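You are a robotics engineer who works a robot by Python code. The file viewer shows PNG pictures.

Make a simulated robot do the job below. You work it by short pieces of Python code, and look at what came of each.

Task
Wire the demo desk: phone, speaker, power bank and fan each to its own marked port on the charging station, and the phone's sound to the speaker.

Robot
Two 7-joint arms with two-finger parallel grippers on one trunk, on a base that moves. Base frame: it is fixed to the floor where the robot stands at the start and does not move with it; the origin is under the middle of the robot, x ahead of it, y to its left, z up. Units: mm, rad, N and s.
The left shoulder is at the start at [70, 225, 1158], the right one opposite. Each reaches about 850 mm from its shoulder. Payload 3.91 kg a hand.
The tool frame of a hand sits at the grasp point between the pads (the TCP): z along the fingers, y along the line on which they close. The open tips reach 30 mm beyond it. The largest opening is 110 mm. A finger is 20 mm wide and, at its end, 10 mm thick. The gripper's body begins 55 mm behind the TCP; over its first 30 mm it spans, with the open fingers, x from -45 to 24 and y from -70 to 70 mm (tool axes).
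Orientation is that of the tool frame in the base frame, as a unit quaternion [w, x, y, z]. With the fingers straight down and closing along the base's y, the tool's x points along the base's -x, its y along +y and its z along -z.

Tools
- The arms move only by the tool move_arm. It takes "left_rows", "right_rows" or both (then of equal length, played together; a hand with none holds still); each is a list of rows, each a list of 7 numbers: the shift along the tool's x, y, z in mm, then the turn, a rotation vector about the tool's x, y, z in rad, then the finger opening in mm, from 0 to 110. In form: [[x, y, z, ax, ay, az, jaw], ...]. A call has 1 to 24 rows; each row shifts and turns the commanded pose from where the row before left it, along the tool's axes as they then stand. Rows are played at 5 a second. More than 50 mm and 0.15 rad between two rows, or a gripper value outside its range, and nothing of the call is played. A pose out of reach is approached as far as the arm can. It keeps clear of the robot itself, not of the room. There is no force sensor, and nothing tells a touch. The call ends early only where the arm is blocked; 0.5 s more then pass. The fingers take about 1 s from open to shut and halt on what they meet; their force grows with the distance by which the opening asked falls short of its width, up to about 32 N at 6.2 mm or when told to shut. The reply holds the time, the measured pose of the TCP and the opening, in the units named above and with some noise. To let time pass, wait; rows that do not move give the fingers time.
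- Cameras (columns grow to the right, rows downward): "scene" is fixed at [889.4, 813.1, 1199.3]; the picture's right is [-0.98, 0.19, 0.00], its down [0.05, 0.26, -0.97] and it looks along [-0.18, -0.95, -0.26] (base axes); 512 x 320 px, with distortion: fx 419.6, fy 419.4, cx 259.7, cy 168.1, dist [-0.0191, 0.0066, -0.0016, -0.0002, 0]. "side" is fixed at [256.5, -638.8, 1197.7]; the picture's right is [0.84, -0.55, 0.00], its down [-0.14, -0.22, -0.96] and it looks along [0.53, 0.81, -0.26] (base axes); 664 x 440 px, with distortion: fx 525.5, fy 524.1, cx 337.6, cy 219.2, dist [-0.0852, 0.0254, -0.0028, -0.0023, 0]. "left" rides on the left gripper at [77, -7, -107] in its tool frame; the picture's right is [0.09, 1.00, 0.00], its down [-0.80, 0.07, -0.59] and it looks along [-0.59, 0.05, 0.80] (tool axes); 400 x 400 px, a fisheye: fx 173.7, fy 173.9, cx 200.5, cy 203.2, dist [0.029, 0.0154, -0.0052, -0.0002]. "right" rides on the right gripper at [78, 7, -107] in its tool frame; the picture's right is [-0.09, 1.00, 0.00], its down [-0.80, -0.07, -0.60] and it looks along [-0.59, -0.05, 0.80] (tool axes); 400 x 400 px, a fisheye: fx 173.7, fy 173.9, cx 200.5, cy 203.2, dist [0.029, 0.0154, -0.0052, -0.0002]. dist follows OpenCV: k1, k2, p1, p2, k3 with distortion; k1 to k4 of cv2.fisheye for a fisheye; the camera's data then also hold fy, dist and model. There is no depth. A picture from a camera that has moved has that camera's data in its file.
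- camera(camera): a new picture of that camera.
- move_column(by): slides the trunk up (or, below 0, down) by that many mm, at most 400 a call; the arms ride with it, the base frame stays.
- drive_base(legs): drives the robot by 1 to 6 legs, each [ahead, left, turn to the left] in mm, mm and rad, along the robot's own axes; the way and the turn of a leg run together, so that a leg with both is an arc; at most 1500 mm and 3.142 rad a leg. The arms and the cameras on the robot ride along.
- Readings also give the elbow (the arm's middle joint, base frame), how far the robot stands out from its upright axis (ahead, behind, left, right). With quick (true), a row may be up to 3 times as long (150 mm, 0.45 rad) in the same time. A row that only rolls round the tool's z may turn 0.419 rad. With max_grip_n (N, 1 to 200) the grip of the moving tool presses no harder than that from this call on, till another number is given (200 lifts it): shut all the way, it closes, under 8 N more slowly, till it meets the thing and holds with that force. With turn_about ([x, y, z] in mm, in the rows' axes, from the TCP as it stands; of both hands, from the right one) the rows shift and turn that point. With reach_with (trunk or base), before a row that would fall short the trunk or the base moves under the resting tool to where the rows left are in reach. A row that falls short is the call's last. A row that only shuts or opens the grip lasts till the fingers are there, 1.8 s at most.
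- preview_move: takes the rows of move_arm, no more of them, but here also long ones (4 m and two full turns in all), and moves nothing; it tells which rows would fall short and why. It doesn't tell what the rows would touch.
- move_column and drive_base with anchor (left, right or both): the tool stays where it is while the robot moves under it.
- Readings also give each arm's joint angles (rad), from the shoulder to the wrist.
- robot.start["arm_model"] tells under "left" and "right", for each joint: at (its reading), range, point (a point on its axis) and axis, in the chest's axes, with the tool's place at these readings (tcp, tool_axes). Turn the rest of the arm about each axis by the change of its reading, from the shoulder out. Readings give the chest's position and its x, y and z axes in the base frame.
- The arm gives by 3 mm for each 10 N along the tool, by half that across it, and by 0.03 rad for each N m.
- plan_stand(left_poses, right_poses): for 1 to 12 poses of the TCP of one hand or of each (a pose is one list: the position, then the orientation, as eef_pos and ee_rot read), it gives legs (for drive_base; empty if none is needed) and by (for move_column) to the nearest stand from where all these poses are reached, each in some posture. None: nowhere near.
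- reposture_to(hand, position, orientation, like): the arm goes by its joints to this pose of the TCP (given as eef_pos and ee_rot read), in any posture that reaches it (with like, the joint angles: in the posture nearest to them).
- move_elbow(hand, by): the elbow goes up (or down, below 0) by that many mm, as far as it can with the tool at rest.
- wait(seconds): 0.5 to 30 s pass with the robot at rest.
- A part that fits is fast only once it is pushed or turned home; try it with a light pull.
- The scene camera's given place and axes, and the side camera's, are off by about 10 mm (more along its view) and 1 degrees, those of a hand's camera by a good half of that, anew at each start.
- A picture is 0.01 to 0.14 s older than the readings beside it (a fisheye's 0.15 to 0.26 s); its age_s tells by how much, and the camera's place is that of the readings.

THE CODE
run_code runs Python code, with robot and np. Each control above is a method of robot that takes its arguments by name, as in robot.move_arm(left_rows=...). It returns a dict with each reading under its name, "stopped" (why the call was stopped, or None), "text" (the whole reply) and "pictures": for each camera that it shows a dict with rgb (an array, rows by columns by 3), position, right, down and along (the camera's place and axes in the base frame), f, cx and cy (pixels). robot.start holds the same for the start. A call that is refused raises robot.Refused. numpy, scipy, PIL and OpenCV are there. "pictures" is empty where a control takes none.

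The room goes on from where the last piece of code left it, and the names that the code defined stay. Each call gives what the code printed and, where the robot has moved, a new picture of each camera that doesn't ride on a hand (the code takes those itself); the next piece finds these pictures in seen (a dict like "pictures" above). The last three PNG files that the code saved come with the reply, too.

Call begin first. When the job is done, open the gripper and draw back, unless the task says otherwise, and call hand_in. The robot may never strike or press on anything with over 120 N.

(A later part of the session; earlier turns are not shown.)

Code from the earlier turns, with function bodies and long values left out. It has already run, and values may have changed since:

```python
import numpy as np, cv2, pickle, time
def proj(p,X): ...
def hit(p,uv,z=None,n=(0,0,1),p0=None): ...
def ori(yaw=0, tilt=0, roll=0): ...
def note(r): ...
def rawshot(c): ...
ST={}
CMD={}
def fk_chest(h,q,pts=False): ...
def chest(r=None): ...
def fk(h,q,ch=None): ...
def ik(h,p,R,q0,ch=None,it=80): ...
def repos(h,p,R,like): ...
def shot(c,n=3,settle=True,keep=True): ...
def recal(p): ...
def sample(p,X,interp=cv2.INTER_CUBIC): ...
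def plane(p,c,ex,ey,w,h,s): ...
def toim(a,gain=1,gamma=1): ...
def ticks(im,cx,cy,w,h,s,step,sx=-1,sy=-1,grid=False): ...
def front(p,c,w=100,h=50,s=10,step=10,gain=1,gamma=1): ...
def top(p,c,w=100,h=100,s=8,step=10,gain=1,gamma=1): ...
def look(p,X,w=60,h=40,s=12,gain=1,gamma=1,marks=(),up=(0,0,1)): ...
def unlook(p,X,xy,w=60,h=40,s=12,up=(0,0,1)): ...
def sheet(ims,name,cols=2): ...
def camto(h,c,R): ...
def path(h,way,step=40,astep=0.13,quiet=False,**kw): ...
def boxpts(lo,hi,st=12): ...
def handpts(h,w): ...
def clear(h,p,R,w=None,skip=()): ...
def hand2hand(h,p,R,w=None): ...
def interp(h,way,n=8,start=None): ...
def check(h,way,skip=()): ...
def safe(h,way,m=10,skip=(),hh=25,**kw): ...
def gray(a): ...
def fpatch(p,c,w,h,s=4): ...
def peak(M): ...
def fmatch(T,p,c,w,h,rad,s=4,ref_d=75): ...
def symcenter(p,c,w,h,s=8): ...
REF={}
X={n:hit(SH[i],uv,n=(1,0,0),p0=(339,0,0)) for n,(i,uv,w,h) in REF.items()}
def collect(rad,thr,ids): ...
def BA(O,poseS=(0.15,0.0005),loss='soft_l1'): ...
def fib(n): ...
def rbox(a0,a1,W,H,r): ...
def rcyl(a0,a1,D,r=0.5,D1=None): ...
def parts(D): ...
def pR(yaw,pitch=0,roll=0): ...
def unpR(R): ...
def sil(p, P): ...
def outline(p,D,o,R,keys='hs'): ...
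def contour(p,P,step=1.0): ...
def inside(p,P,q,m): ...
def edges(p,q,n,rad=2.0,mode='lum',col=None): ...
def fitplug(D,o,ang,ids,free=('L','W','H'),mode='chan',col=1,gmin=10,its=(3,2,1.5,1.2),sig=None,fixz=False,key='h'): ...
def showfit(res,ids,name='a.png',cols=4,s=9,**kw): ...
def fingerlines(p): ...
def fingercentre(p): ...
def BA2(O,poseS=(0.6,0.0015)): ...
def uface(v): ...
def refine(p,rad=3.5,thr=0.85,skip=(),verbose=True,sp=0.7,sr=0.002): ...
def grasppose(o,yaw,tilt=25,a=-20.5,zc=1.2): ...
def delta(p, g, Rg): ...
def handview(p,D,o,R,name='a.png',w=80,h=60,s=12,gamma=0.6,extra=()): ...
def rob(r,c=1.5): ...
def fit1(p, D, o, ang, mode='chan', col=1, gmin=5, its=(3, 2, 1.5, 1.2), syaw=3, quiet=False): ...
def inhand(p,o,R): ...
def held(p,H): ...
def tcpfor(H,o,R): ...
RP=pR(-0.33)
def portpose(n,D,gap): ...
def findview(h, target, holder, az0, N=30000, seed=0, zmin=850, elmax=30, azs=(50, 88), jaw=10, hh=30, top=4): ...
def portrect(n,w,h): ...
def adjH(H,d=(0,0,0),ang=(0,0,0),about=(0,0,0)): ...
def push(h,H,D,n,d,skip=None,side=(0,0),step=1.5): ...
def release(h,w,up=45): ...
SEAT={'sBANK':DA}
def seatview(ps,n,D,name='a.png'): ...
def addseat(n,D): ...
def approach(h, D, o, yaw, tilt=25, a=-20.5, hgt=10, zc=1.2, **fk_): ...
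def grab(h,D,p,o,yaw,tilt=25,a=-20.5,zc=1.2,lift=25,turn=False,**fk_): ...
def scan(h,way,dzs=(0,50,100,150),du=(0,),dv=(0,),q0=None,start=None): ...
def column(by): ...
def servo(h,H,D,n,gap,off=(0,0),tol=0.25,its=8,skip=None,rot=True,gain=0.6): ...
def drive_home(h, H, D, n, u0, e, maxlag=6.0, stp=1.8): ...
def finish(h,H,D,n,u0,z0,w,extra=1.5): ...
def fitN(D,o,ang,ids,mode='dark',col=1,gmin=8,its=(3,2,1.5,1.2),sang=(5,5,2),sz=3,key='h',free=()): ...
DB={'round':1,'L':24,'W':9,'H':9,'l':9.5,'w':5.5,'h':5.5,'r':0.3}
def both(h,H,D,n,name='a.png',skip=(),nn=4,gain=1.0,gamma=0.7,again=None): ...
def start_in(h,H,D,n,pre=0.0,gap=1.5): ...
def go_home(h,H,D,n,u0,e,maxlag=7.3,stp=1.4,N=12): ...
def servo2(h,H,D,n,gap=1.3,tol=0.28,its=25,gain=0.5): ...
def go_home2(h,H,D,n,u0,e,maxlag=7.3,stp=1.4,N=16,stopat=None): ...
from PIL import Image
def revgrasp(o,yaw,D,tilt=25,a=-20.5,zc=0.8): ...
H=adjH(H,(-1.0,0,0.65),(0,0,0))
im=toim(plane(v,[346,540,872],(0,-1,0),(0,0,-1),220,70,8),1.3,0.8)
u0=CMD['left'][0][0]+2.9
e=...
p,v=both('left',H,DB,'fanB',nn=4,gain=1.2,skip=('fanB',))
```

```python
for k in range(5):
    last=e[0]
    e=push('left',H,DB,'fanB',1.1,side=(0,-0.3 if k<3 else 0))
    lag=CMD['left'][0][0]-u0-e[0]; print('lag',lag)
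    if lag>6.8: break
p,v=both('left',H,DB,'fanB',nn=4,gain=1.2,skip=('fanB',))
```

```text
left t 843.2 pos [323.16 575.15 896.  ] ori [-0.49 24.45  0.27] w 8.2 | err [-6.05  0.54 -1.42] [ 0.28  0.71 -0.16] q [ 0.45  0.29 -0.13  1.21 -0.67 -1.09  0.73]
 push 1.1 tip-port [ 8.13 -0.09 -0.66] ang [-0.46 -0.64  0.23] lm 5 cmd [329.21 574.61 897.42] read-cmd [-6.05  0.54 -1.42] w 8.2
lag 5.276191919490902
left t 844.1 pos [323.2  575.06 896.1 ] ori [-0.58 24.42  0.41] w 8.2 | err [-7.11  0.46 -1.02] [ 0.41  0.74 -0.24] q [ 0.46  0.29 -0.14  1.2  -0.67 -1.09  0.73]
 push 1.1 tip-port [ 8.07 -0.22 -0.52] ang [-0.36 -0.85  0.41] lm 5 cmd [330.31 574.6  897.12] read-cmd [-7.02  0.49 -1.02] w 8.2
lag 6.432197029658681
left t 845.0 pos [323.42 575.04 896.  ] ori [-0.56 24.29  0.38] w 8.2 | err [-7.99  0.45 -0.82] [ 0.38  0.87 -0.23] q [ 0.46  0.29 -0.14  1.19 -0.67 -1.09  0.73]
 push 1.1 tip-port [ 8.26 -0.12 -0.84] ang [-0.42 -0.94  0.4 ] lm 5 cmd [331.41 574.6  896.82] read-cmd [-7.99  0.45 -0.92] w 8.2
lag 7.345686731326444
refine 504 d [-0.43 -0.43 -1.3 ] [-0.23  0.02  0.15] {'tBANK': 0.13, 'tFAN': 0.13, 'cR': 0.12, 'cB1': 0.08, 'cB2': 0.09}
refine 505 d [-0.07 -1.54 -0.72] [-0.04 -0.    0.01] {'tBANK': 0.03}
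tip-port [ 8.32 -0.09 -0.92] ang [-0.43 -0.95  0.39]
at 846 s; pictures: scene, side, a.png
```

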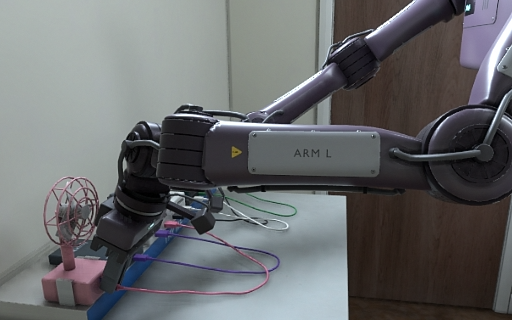

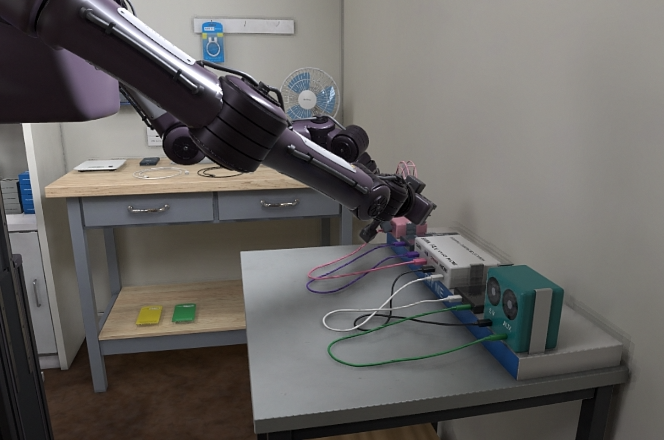

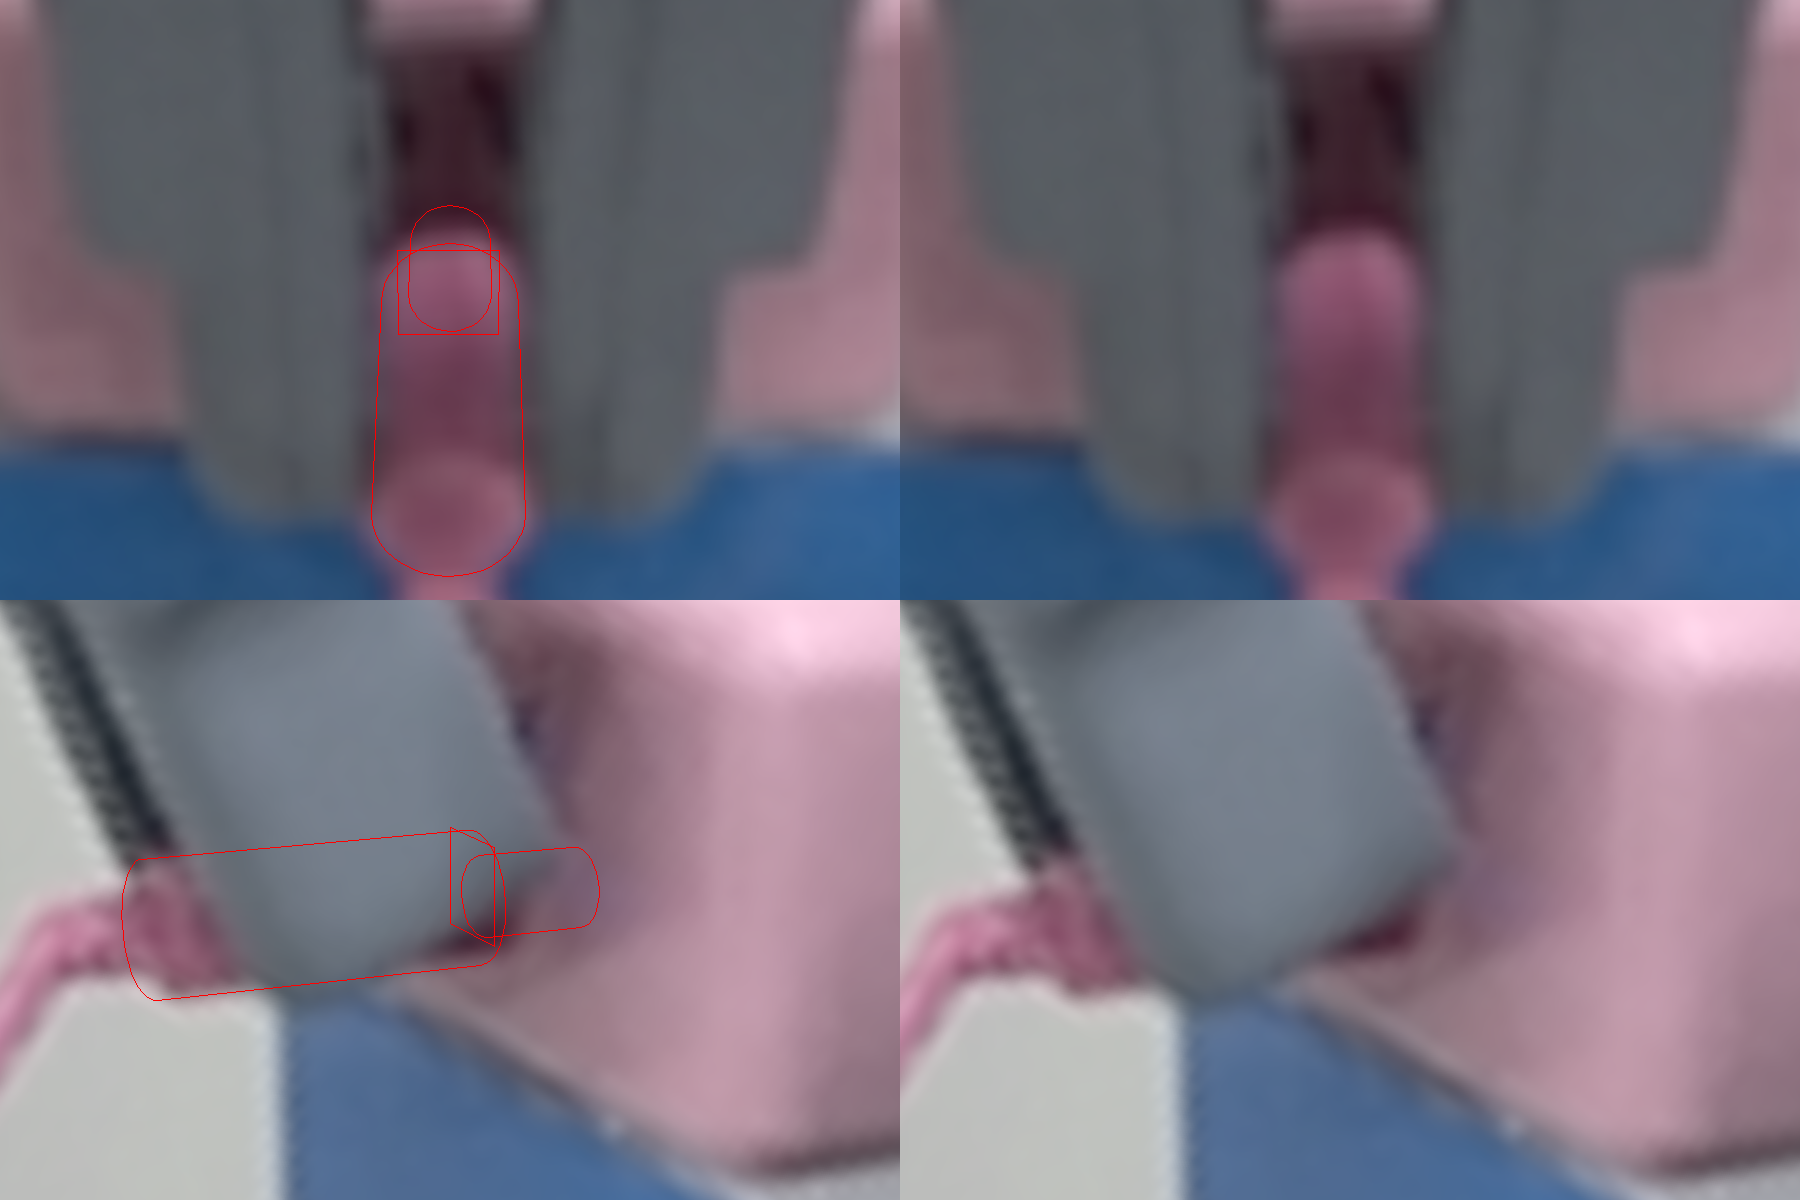

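```python
p,v=finish('left',H,DB,'fanB',u0+0.4,895.9,19,extra=0.01)
```

```text
left t 846.3 pos [323.42 575.04 895.9 ] ori [-0.4  24.25  0.57] w 8.2 | err [-8.    0.45 -0.92] [ 0.58  0.91 -0.07] q [ 0.46  0.29 -0.14  1.19 -0.67 -1.1   0.73]
 push 0.01 tip-port [ 8.29 -0.11 -0.89] ang [-0.42 -0.95  0.4 ] lm 5 cmd [331.42 574.6  896.82] read-cmd [-8.    0.45 -0.92] w 8.2
 push -6.919816141429692 tip-port [ 8.43 -0.05 -0.94] ang [-0.43 -0.03  0.13] lm 4 cmd [324.5  574.64 895.9 ] read-cmd [-1.47  0.57 -0.4 ] w 8.2
 push -1.8 tip-port [ 8.29 -0.09 -0.84] ang [-0.34  0.16  0.12] lm 4 cmd [322.7  574.65 896.2 ] read-cmd [ 1.22  1.03 -1.4 ] w 8.2
after pull -0.01
refine 509 d [-0.72 -0.49 -1.94] [-0.04  0.09 -0.01] {'tBANK': 0.08, 'tfan': 0.17, 'cR': 0.64, 'cB1': 0.89, 'cB2': 0.07}
refine 510 d [-0.32 -1.26 -1.32] [-0.01  0.    0.  ] {'tBANK': 0.03}
at 854 s; pictures: scene, side, a.png
```

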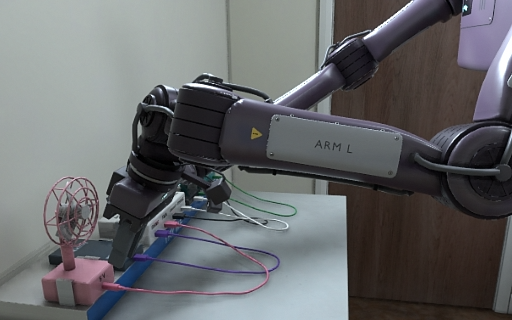

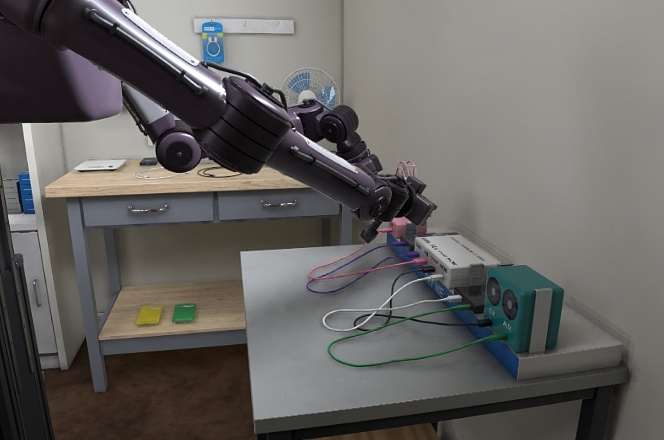

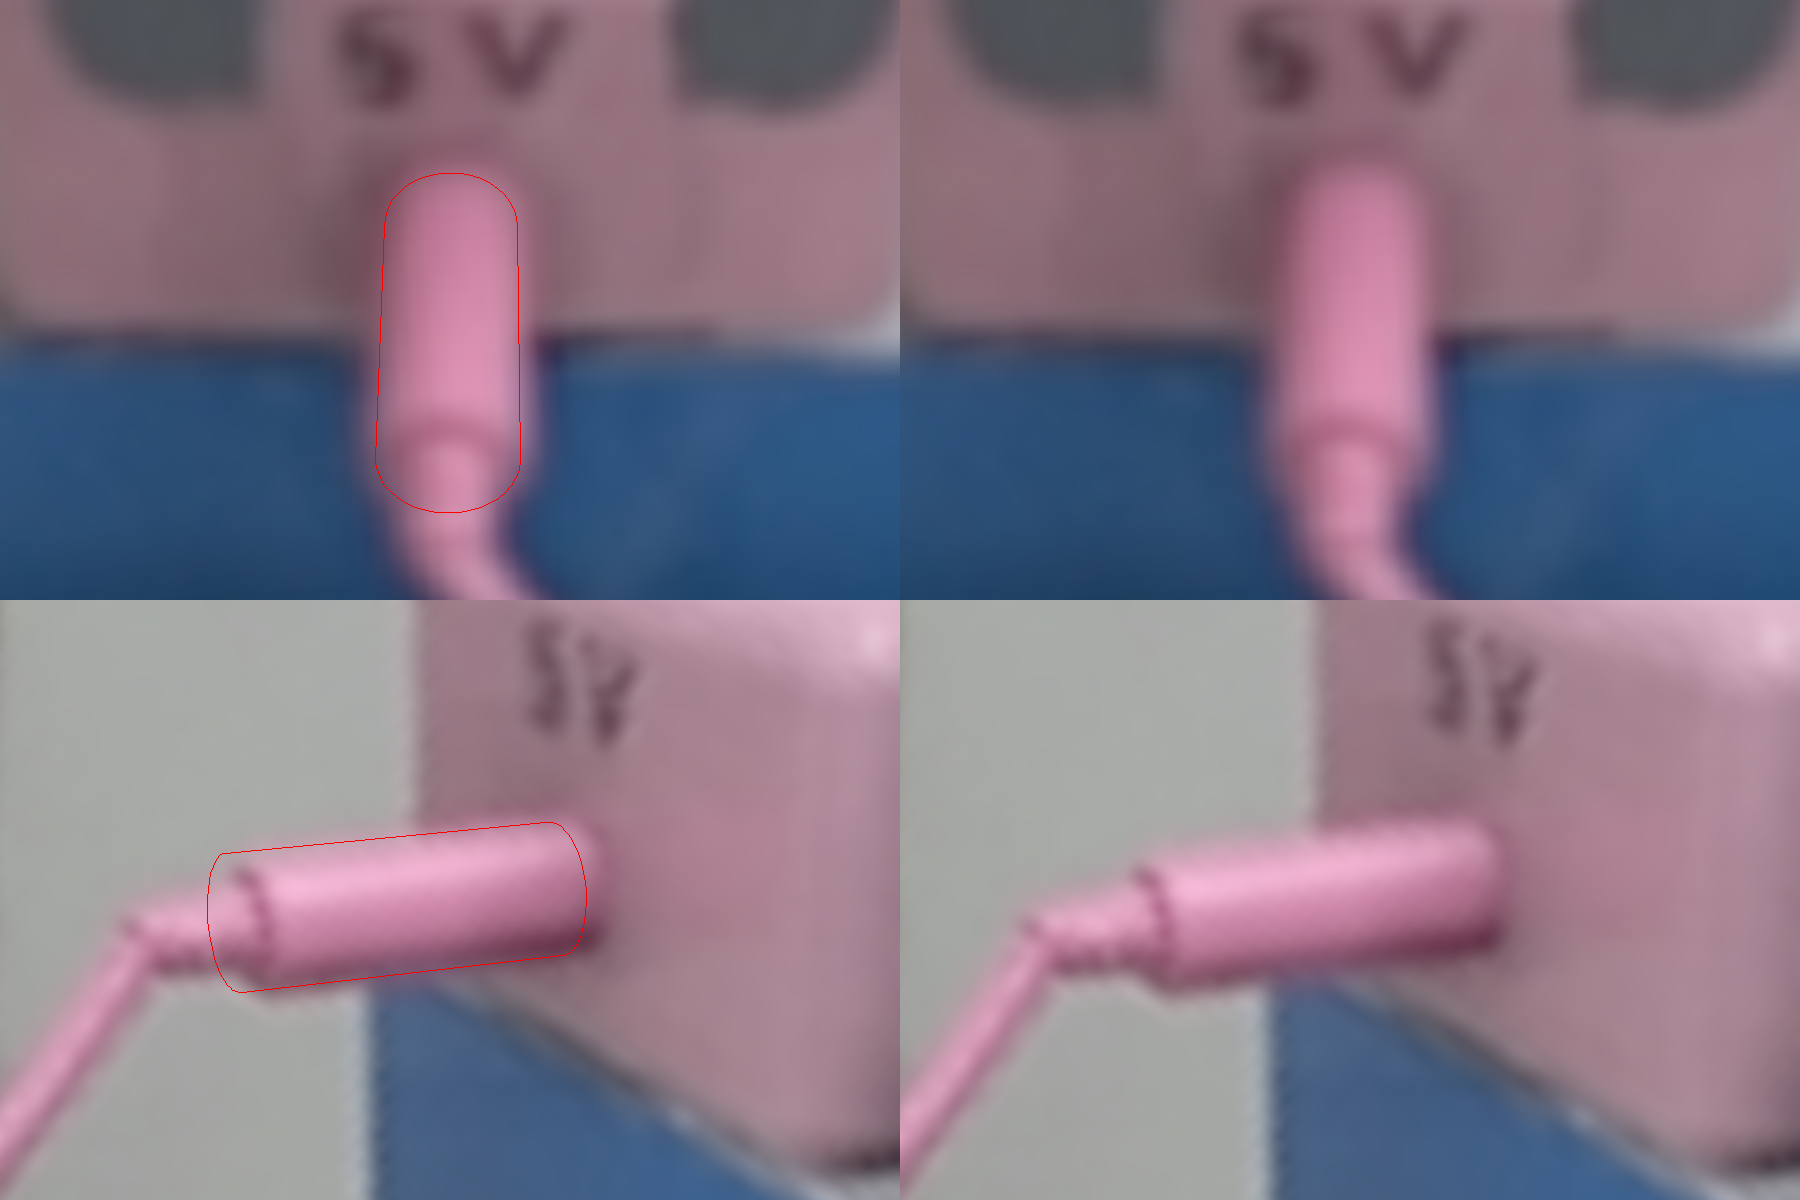

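```python
for n in('cR','cB1','cB2'): REF.pop(n)
safe('left',[([240,585,985],ori(0,25)),([150,640,1060],ori(0,30))],quiet=True)
ims=[]
def sv(q,n):
    D=SEAT[n]; o=X[n]; return look(q,o-RP[:,0]*12,w=48,h=32,s=12,gamma=0.65,gain=1.1,marks=outline(q,D,o,RP)[:1])
q=refine(shot('right',4)); ims.append(sv(q,'bankC'))
for vv,names in((300,('sBANK','sFAN')),(215,('sSPK','sPH'))):
    safe('right',[([350,CMD['right'][0][1],975],None),([350,vv,975],None)],quiet=True)
    q=refine(shot('right',4)); ims+=[sv(q,n) for n in names]
sheet(ims+[ims[0]],'a.png',3)
```

```text
refine 511 d [-0.25 -1.07 -1.09] [-0.01  0.    0.  ] {'tBANK': 0.02}
refine 512 d [-1.01  0.2   0.42] [0.02 0.04 0.07] {'tSPK': 0.08, 'tPH': 0.04, 'tBANK': 0.08, 'tFAN': 0.06}
Traceback (most recent call last):
  File "code167", line 8, in <module>
    safe('right',[([350,CMD['right'][0][1],975],None),([350,vv,975],None)],quiet=True)
    ~~~~^^^^^^^^^^^^^^^^^^^^^^^^^^^^^^^^^^^^^^^^^^^^^^^^^^^^^^^^^^^^^^^^^^^^^^^^^^^^^^
RuntimeError: clearance (-0.3, 'body', 'speaker') 309.9
at 860 s; pictures: scene, side
```

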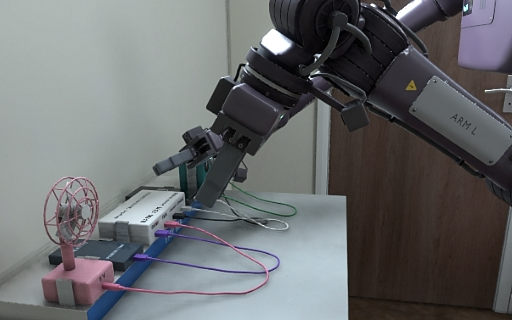

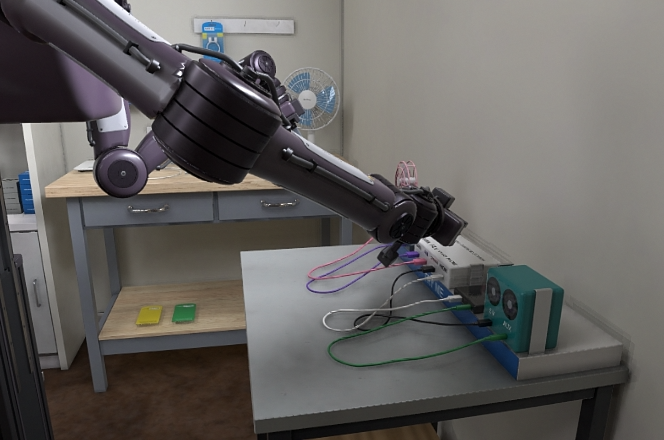

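```python
ims+=[sv(q,'sSPK'),sv(q,'sPH')]
safe('right',[([290,290,1000],ori(40,70,25)),([230,240,1010],ori(15,45,8)),([265,175,955],ori(0,25),40)],quiet=True)
q=refine(shot('right',4)); ims+=[sv(q,n) for n in('phC','phJ')]
im1=toim(plane(q,[344,215,880],(0,-1,0),(0,0,-1),260,70,6),1.2,0.8)
safe('right',[([260,68,955],ori(0,25))],quiet=True)
q=refine(shot('right',4)); ims+=[sv(q,n) for n in('micro','aux')]
sheet(ims,'a.png',3)
```

```text
refine 513 d [-0.35  0.97 -0.22] [ 0.05  0.02 -0.03] {'t5v': 0.23, 'taux': 0.08, 'tSPK': 0.13, 'tBANK': 0.19, 'tFAN': 0.07}
refine 514 d [ 0.1  -0.48 -0.79] [ 0.01  0.03 -0.09] {'t5v': 0.06, 'tPH': 0.06}
at 865 s; pictures: scene, side, a.png
```

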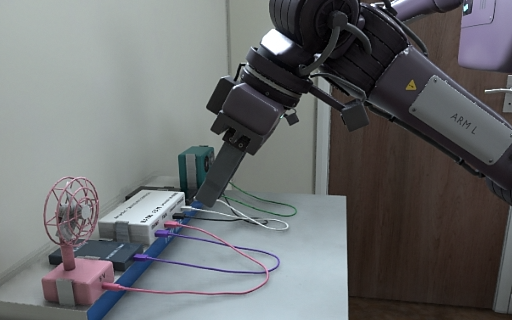

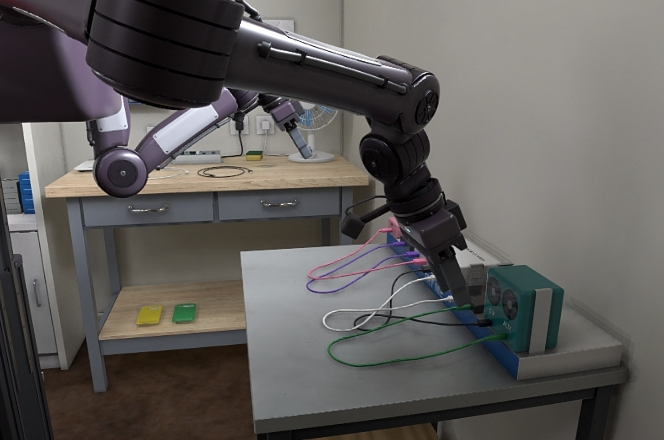

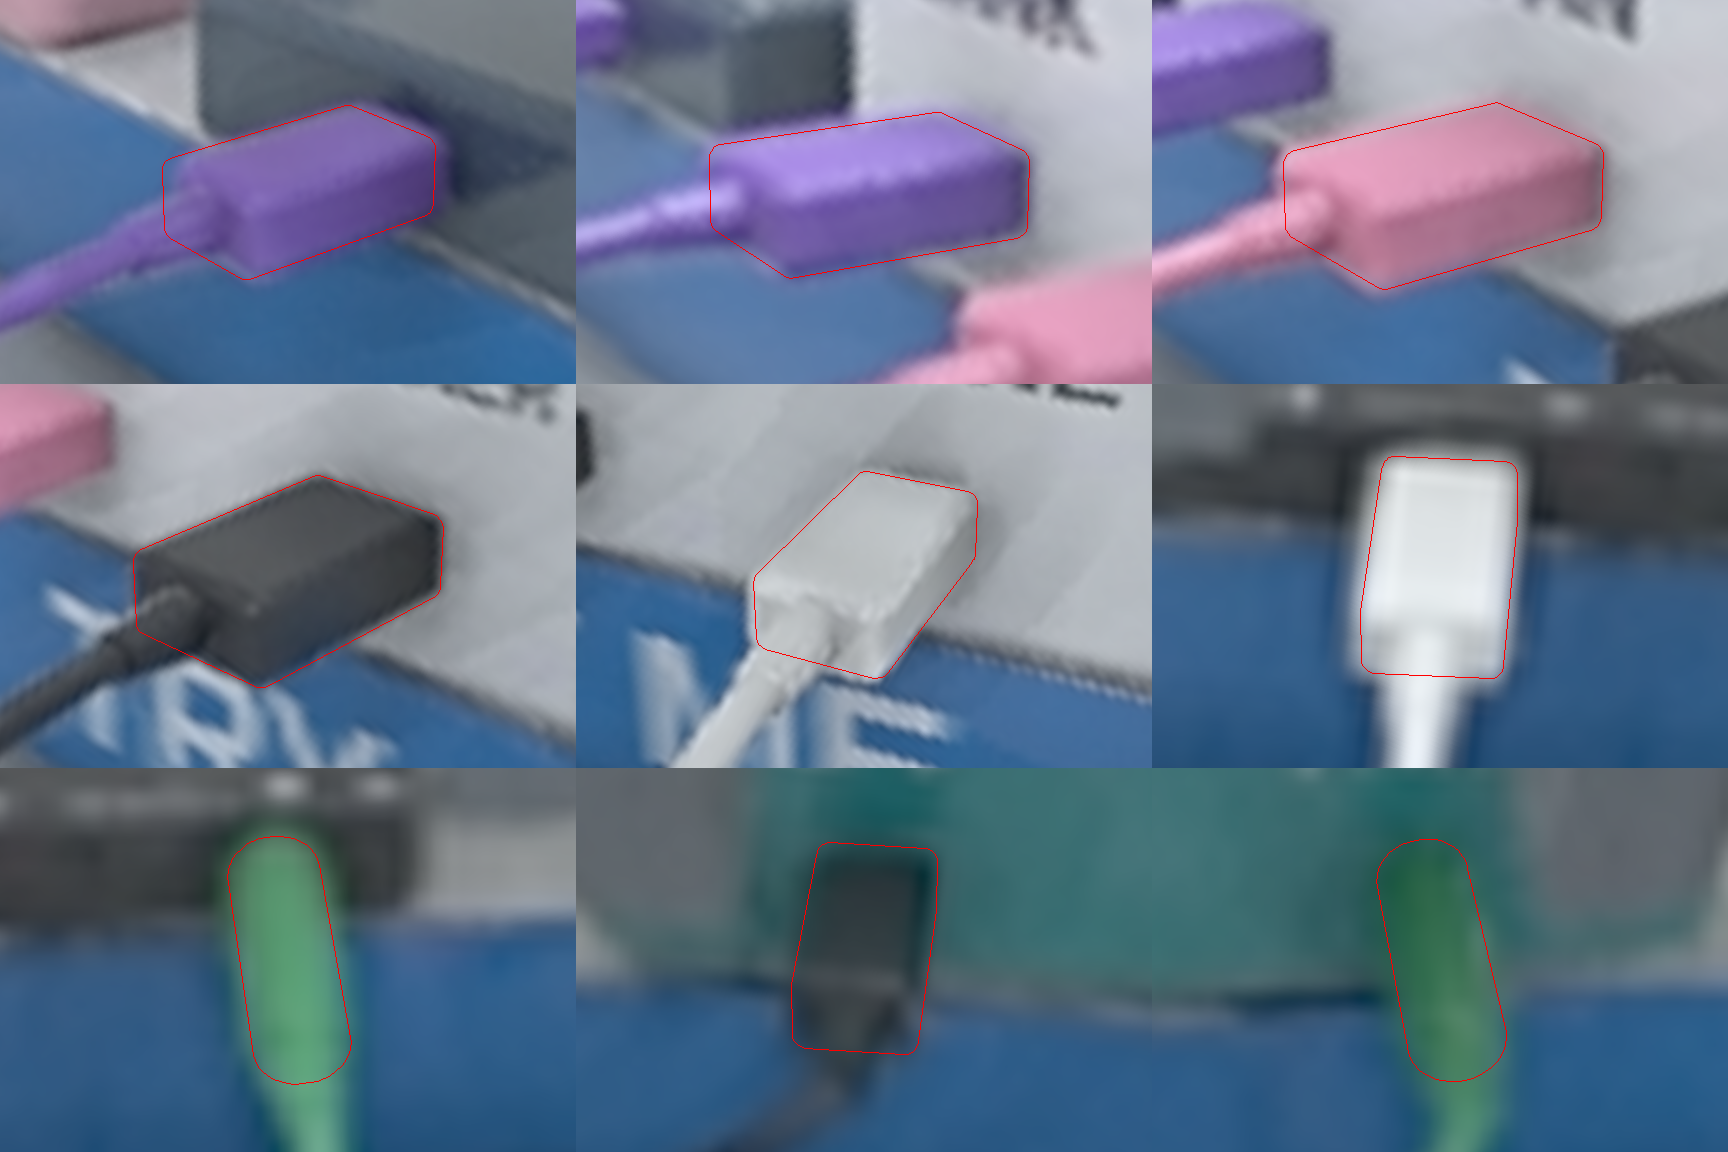

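```python
safe('right',[([230,200,990],ori(0,30),70),([235,332,965],ori(0,35),100)],quiet=True)
q=refine(shot('right',5))
toim(plane(q,[344,332,875],(0,-1,0),(0,0,-1),200,60,8),1.2,0.8).save('a.png')
safe('right',[([170,200,1030],ori(0,30)),([110,20,1060],ori(0,30),100)],quiet=True)
safe('left',[([120,650,1070],ori(0,30),100)],quiet=True)
note(robot.wait(seconds=3))
s1=shot('side',4,settle=False)
toim(s1['rgb'][150:400,280:600],gain=1.15).resize((1600,1250),Image.BICUBIC).save('b.png')
print(ST['r']['left_width'],ST['r']['right_width'])
```

```text
refine 515 d [-0.24  1.06 -0.16] [0.01 0.02 0.07] {'tBANK': 0.09, 'tFAN': 0.07}
99.4 100.3
at 876 s; pictures: scene, side, a.png, b.png
```

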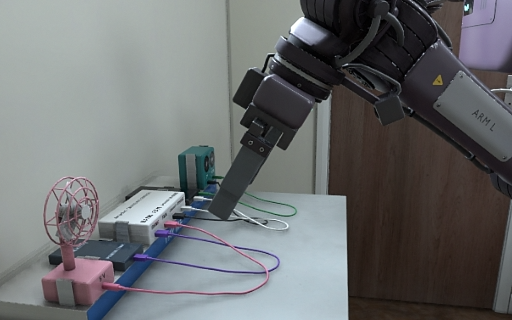

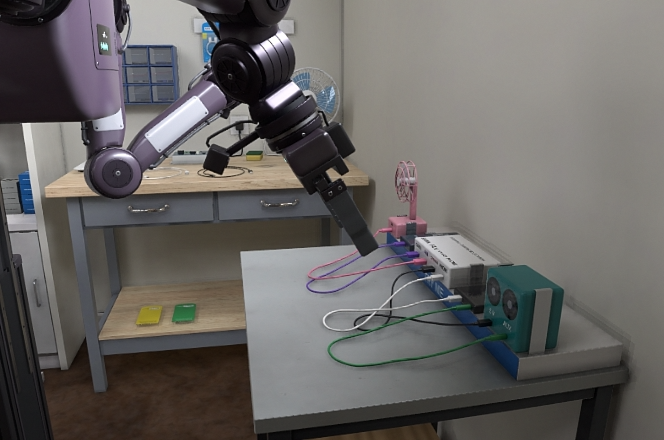

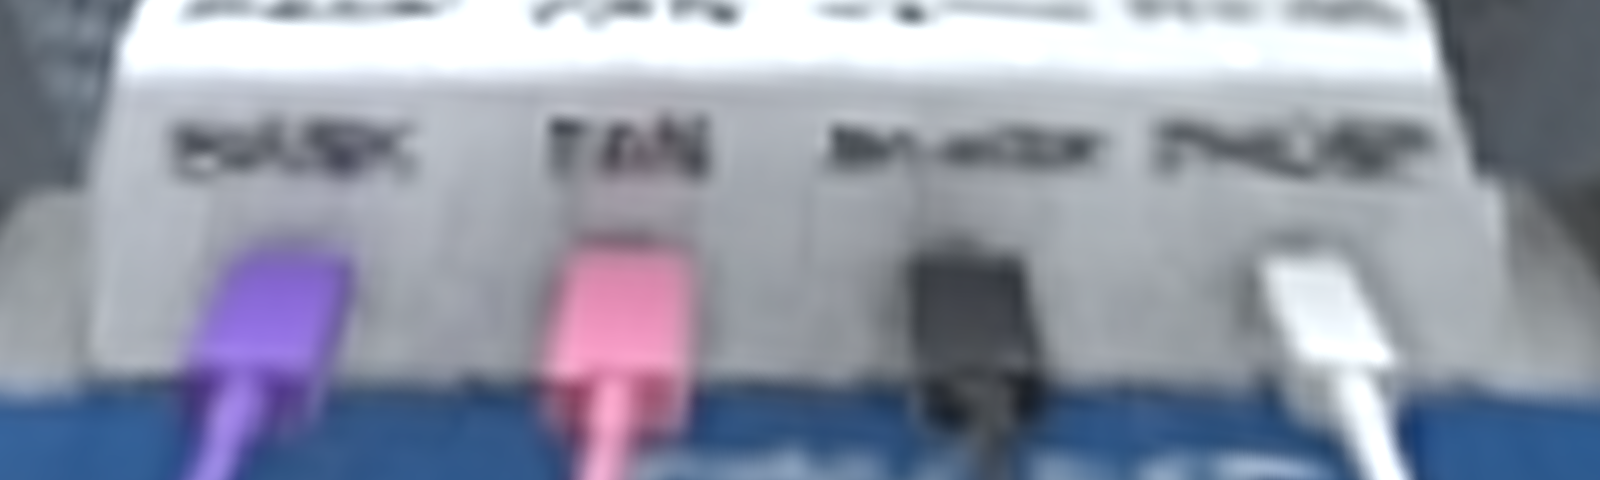

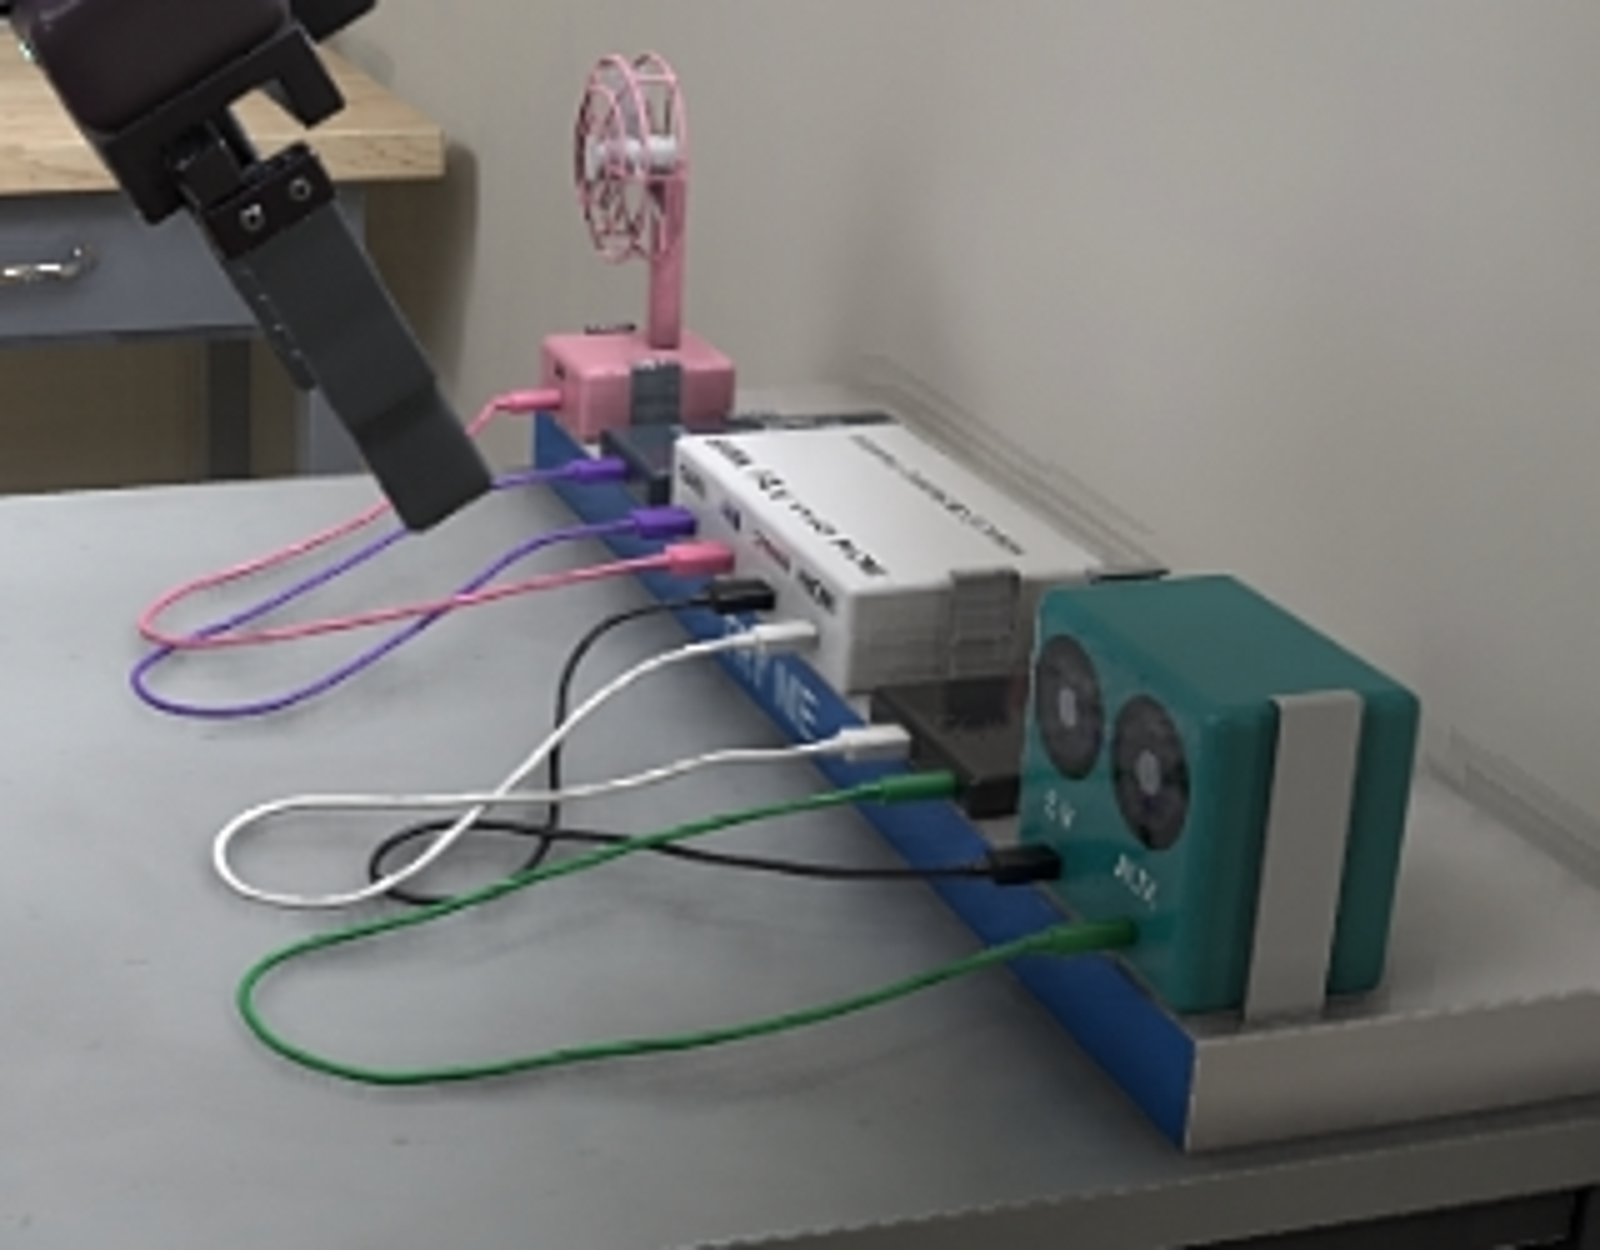

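Request:
hand_in()

```text
Handed in.
```

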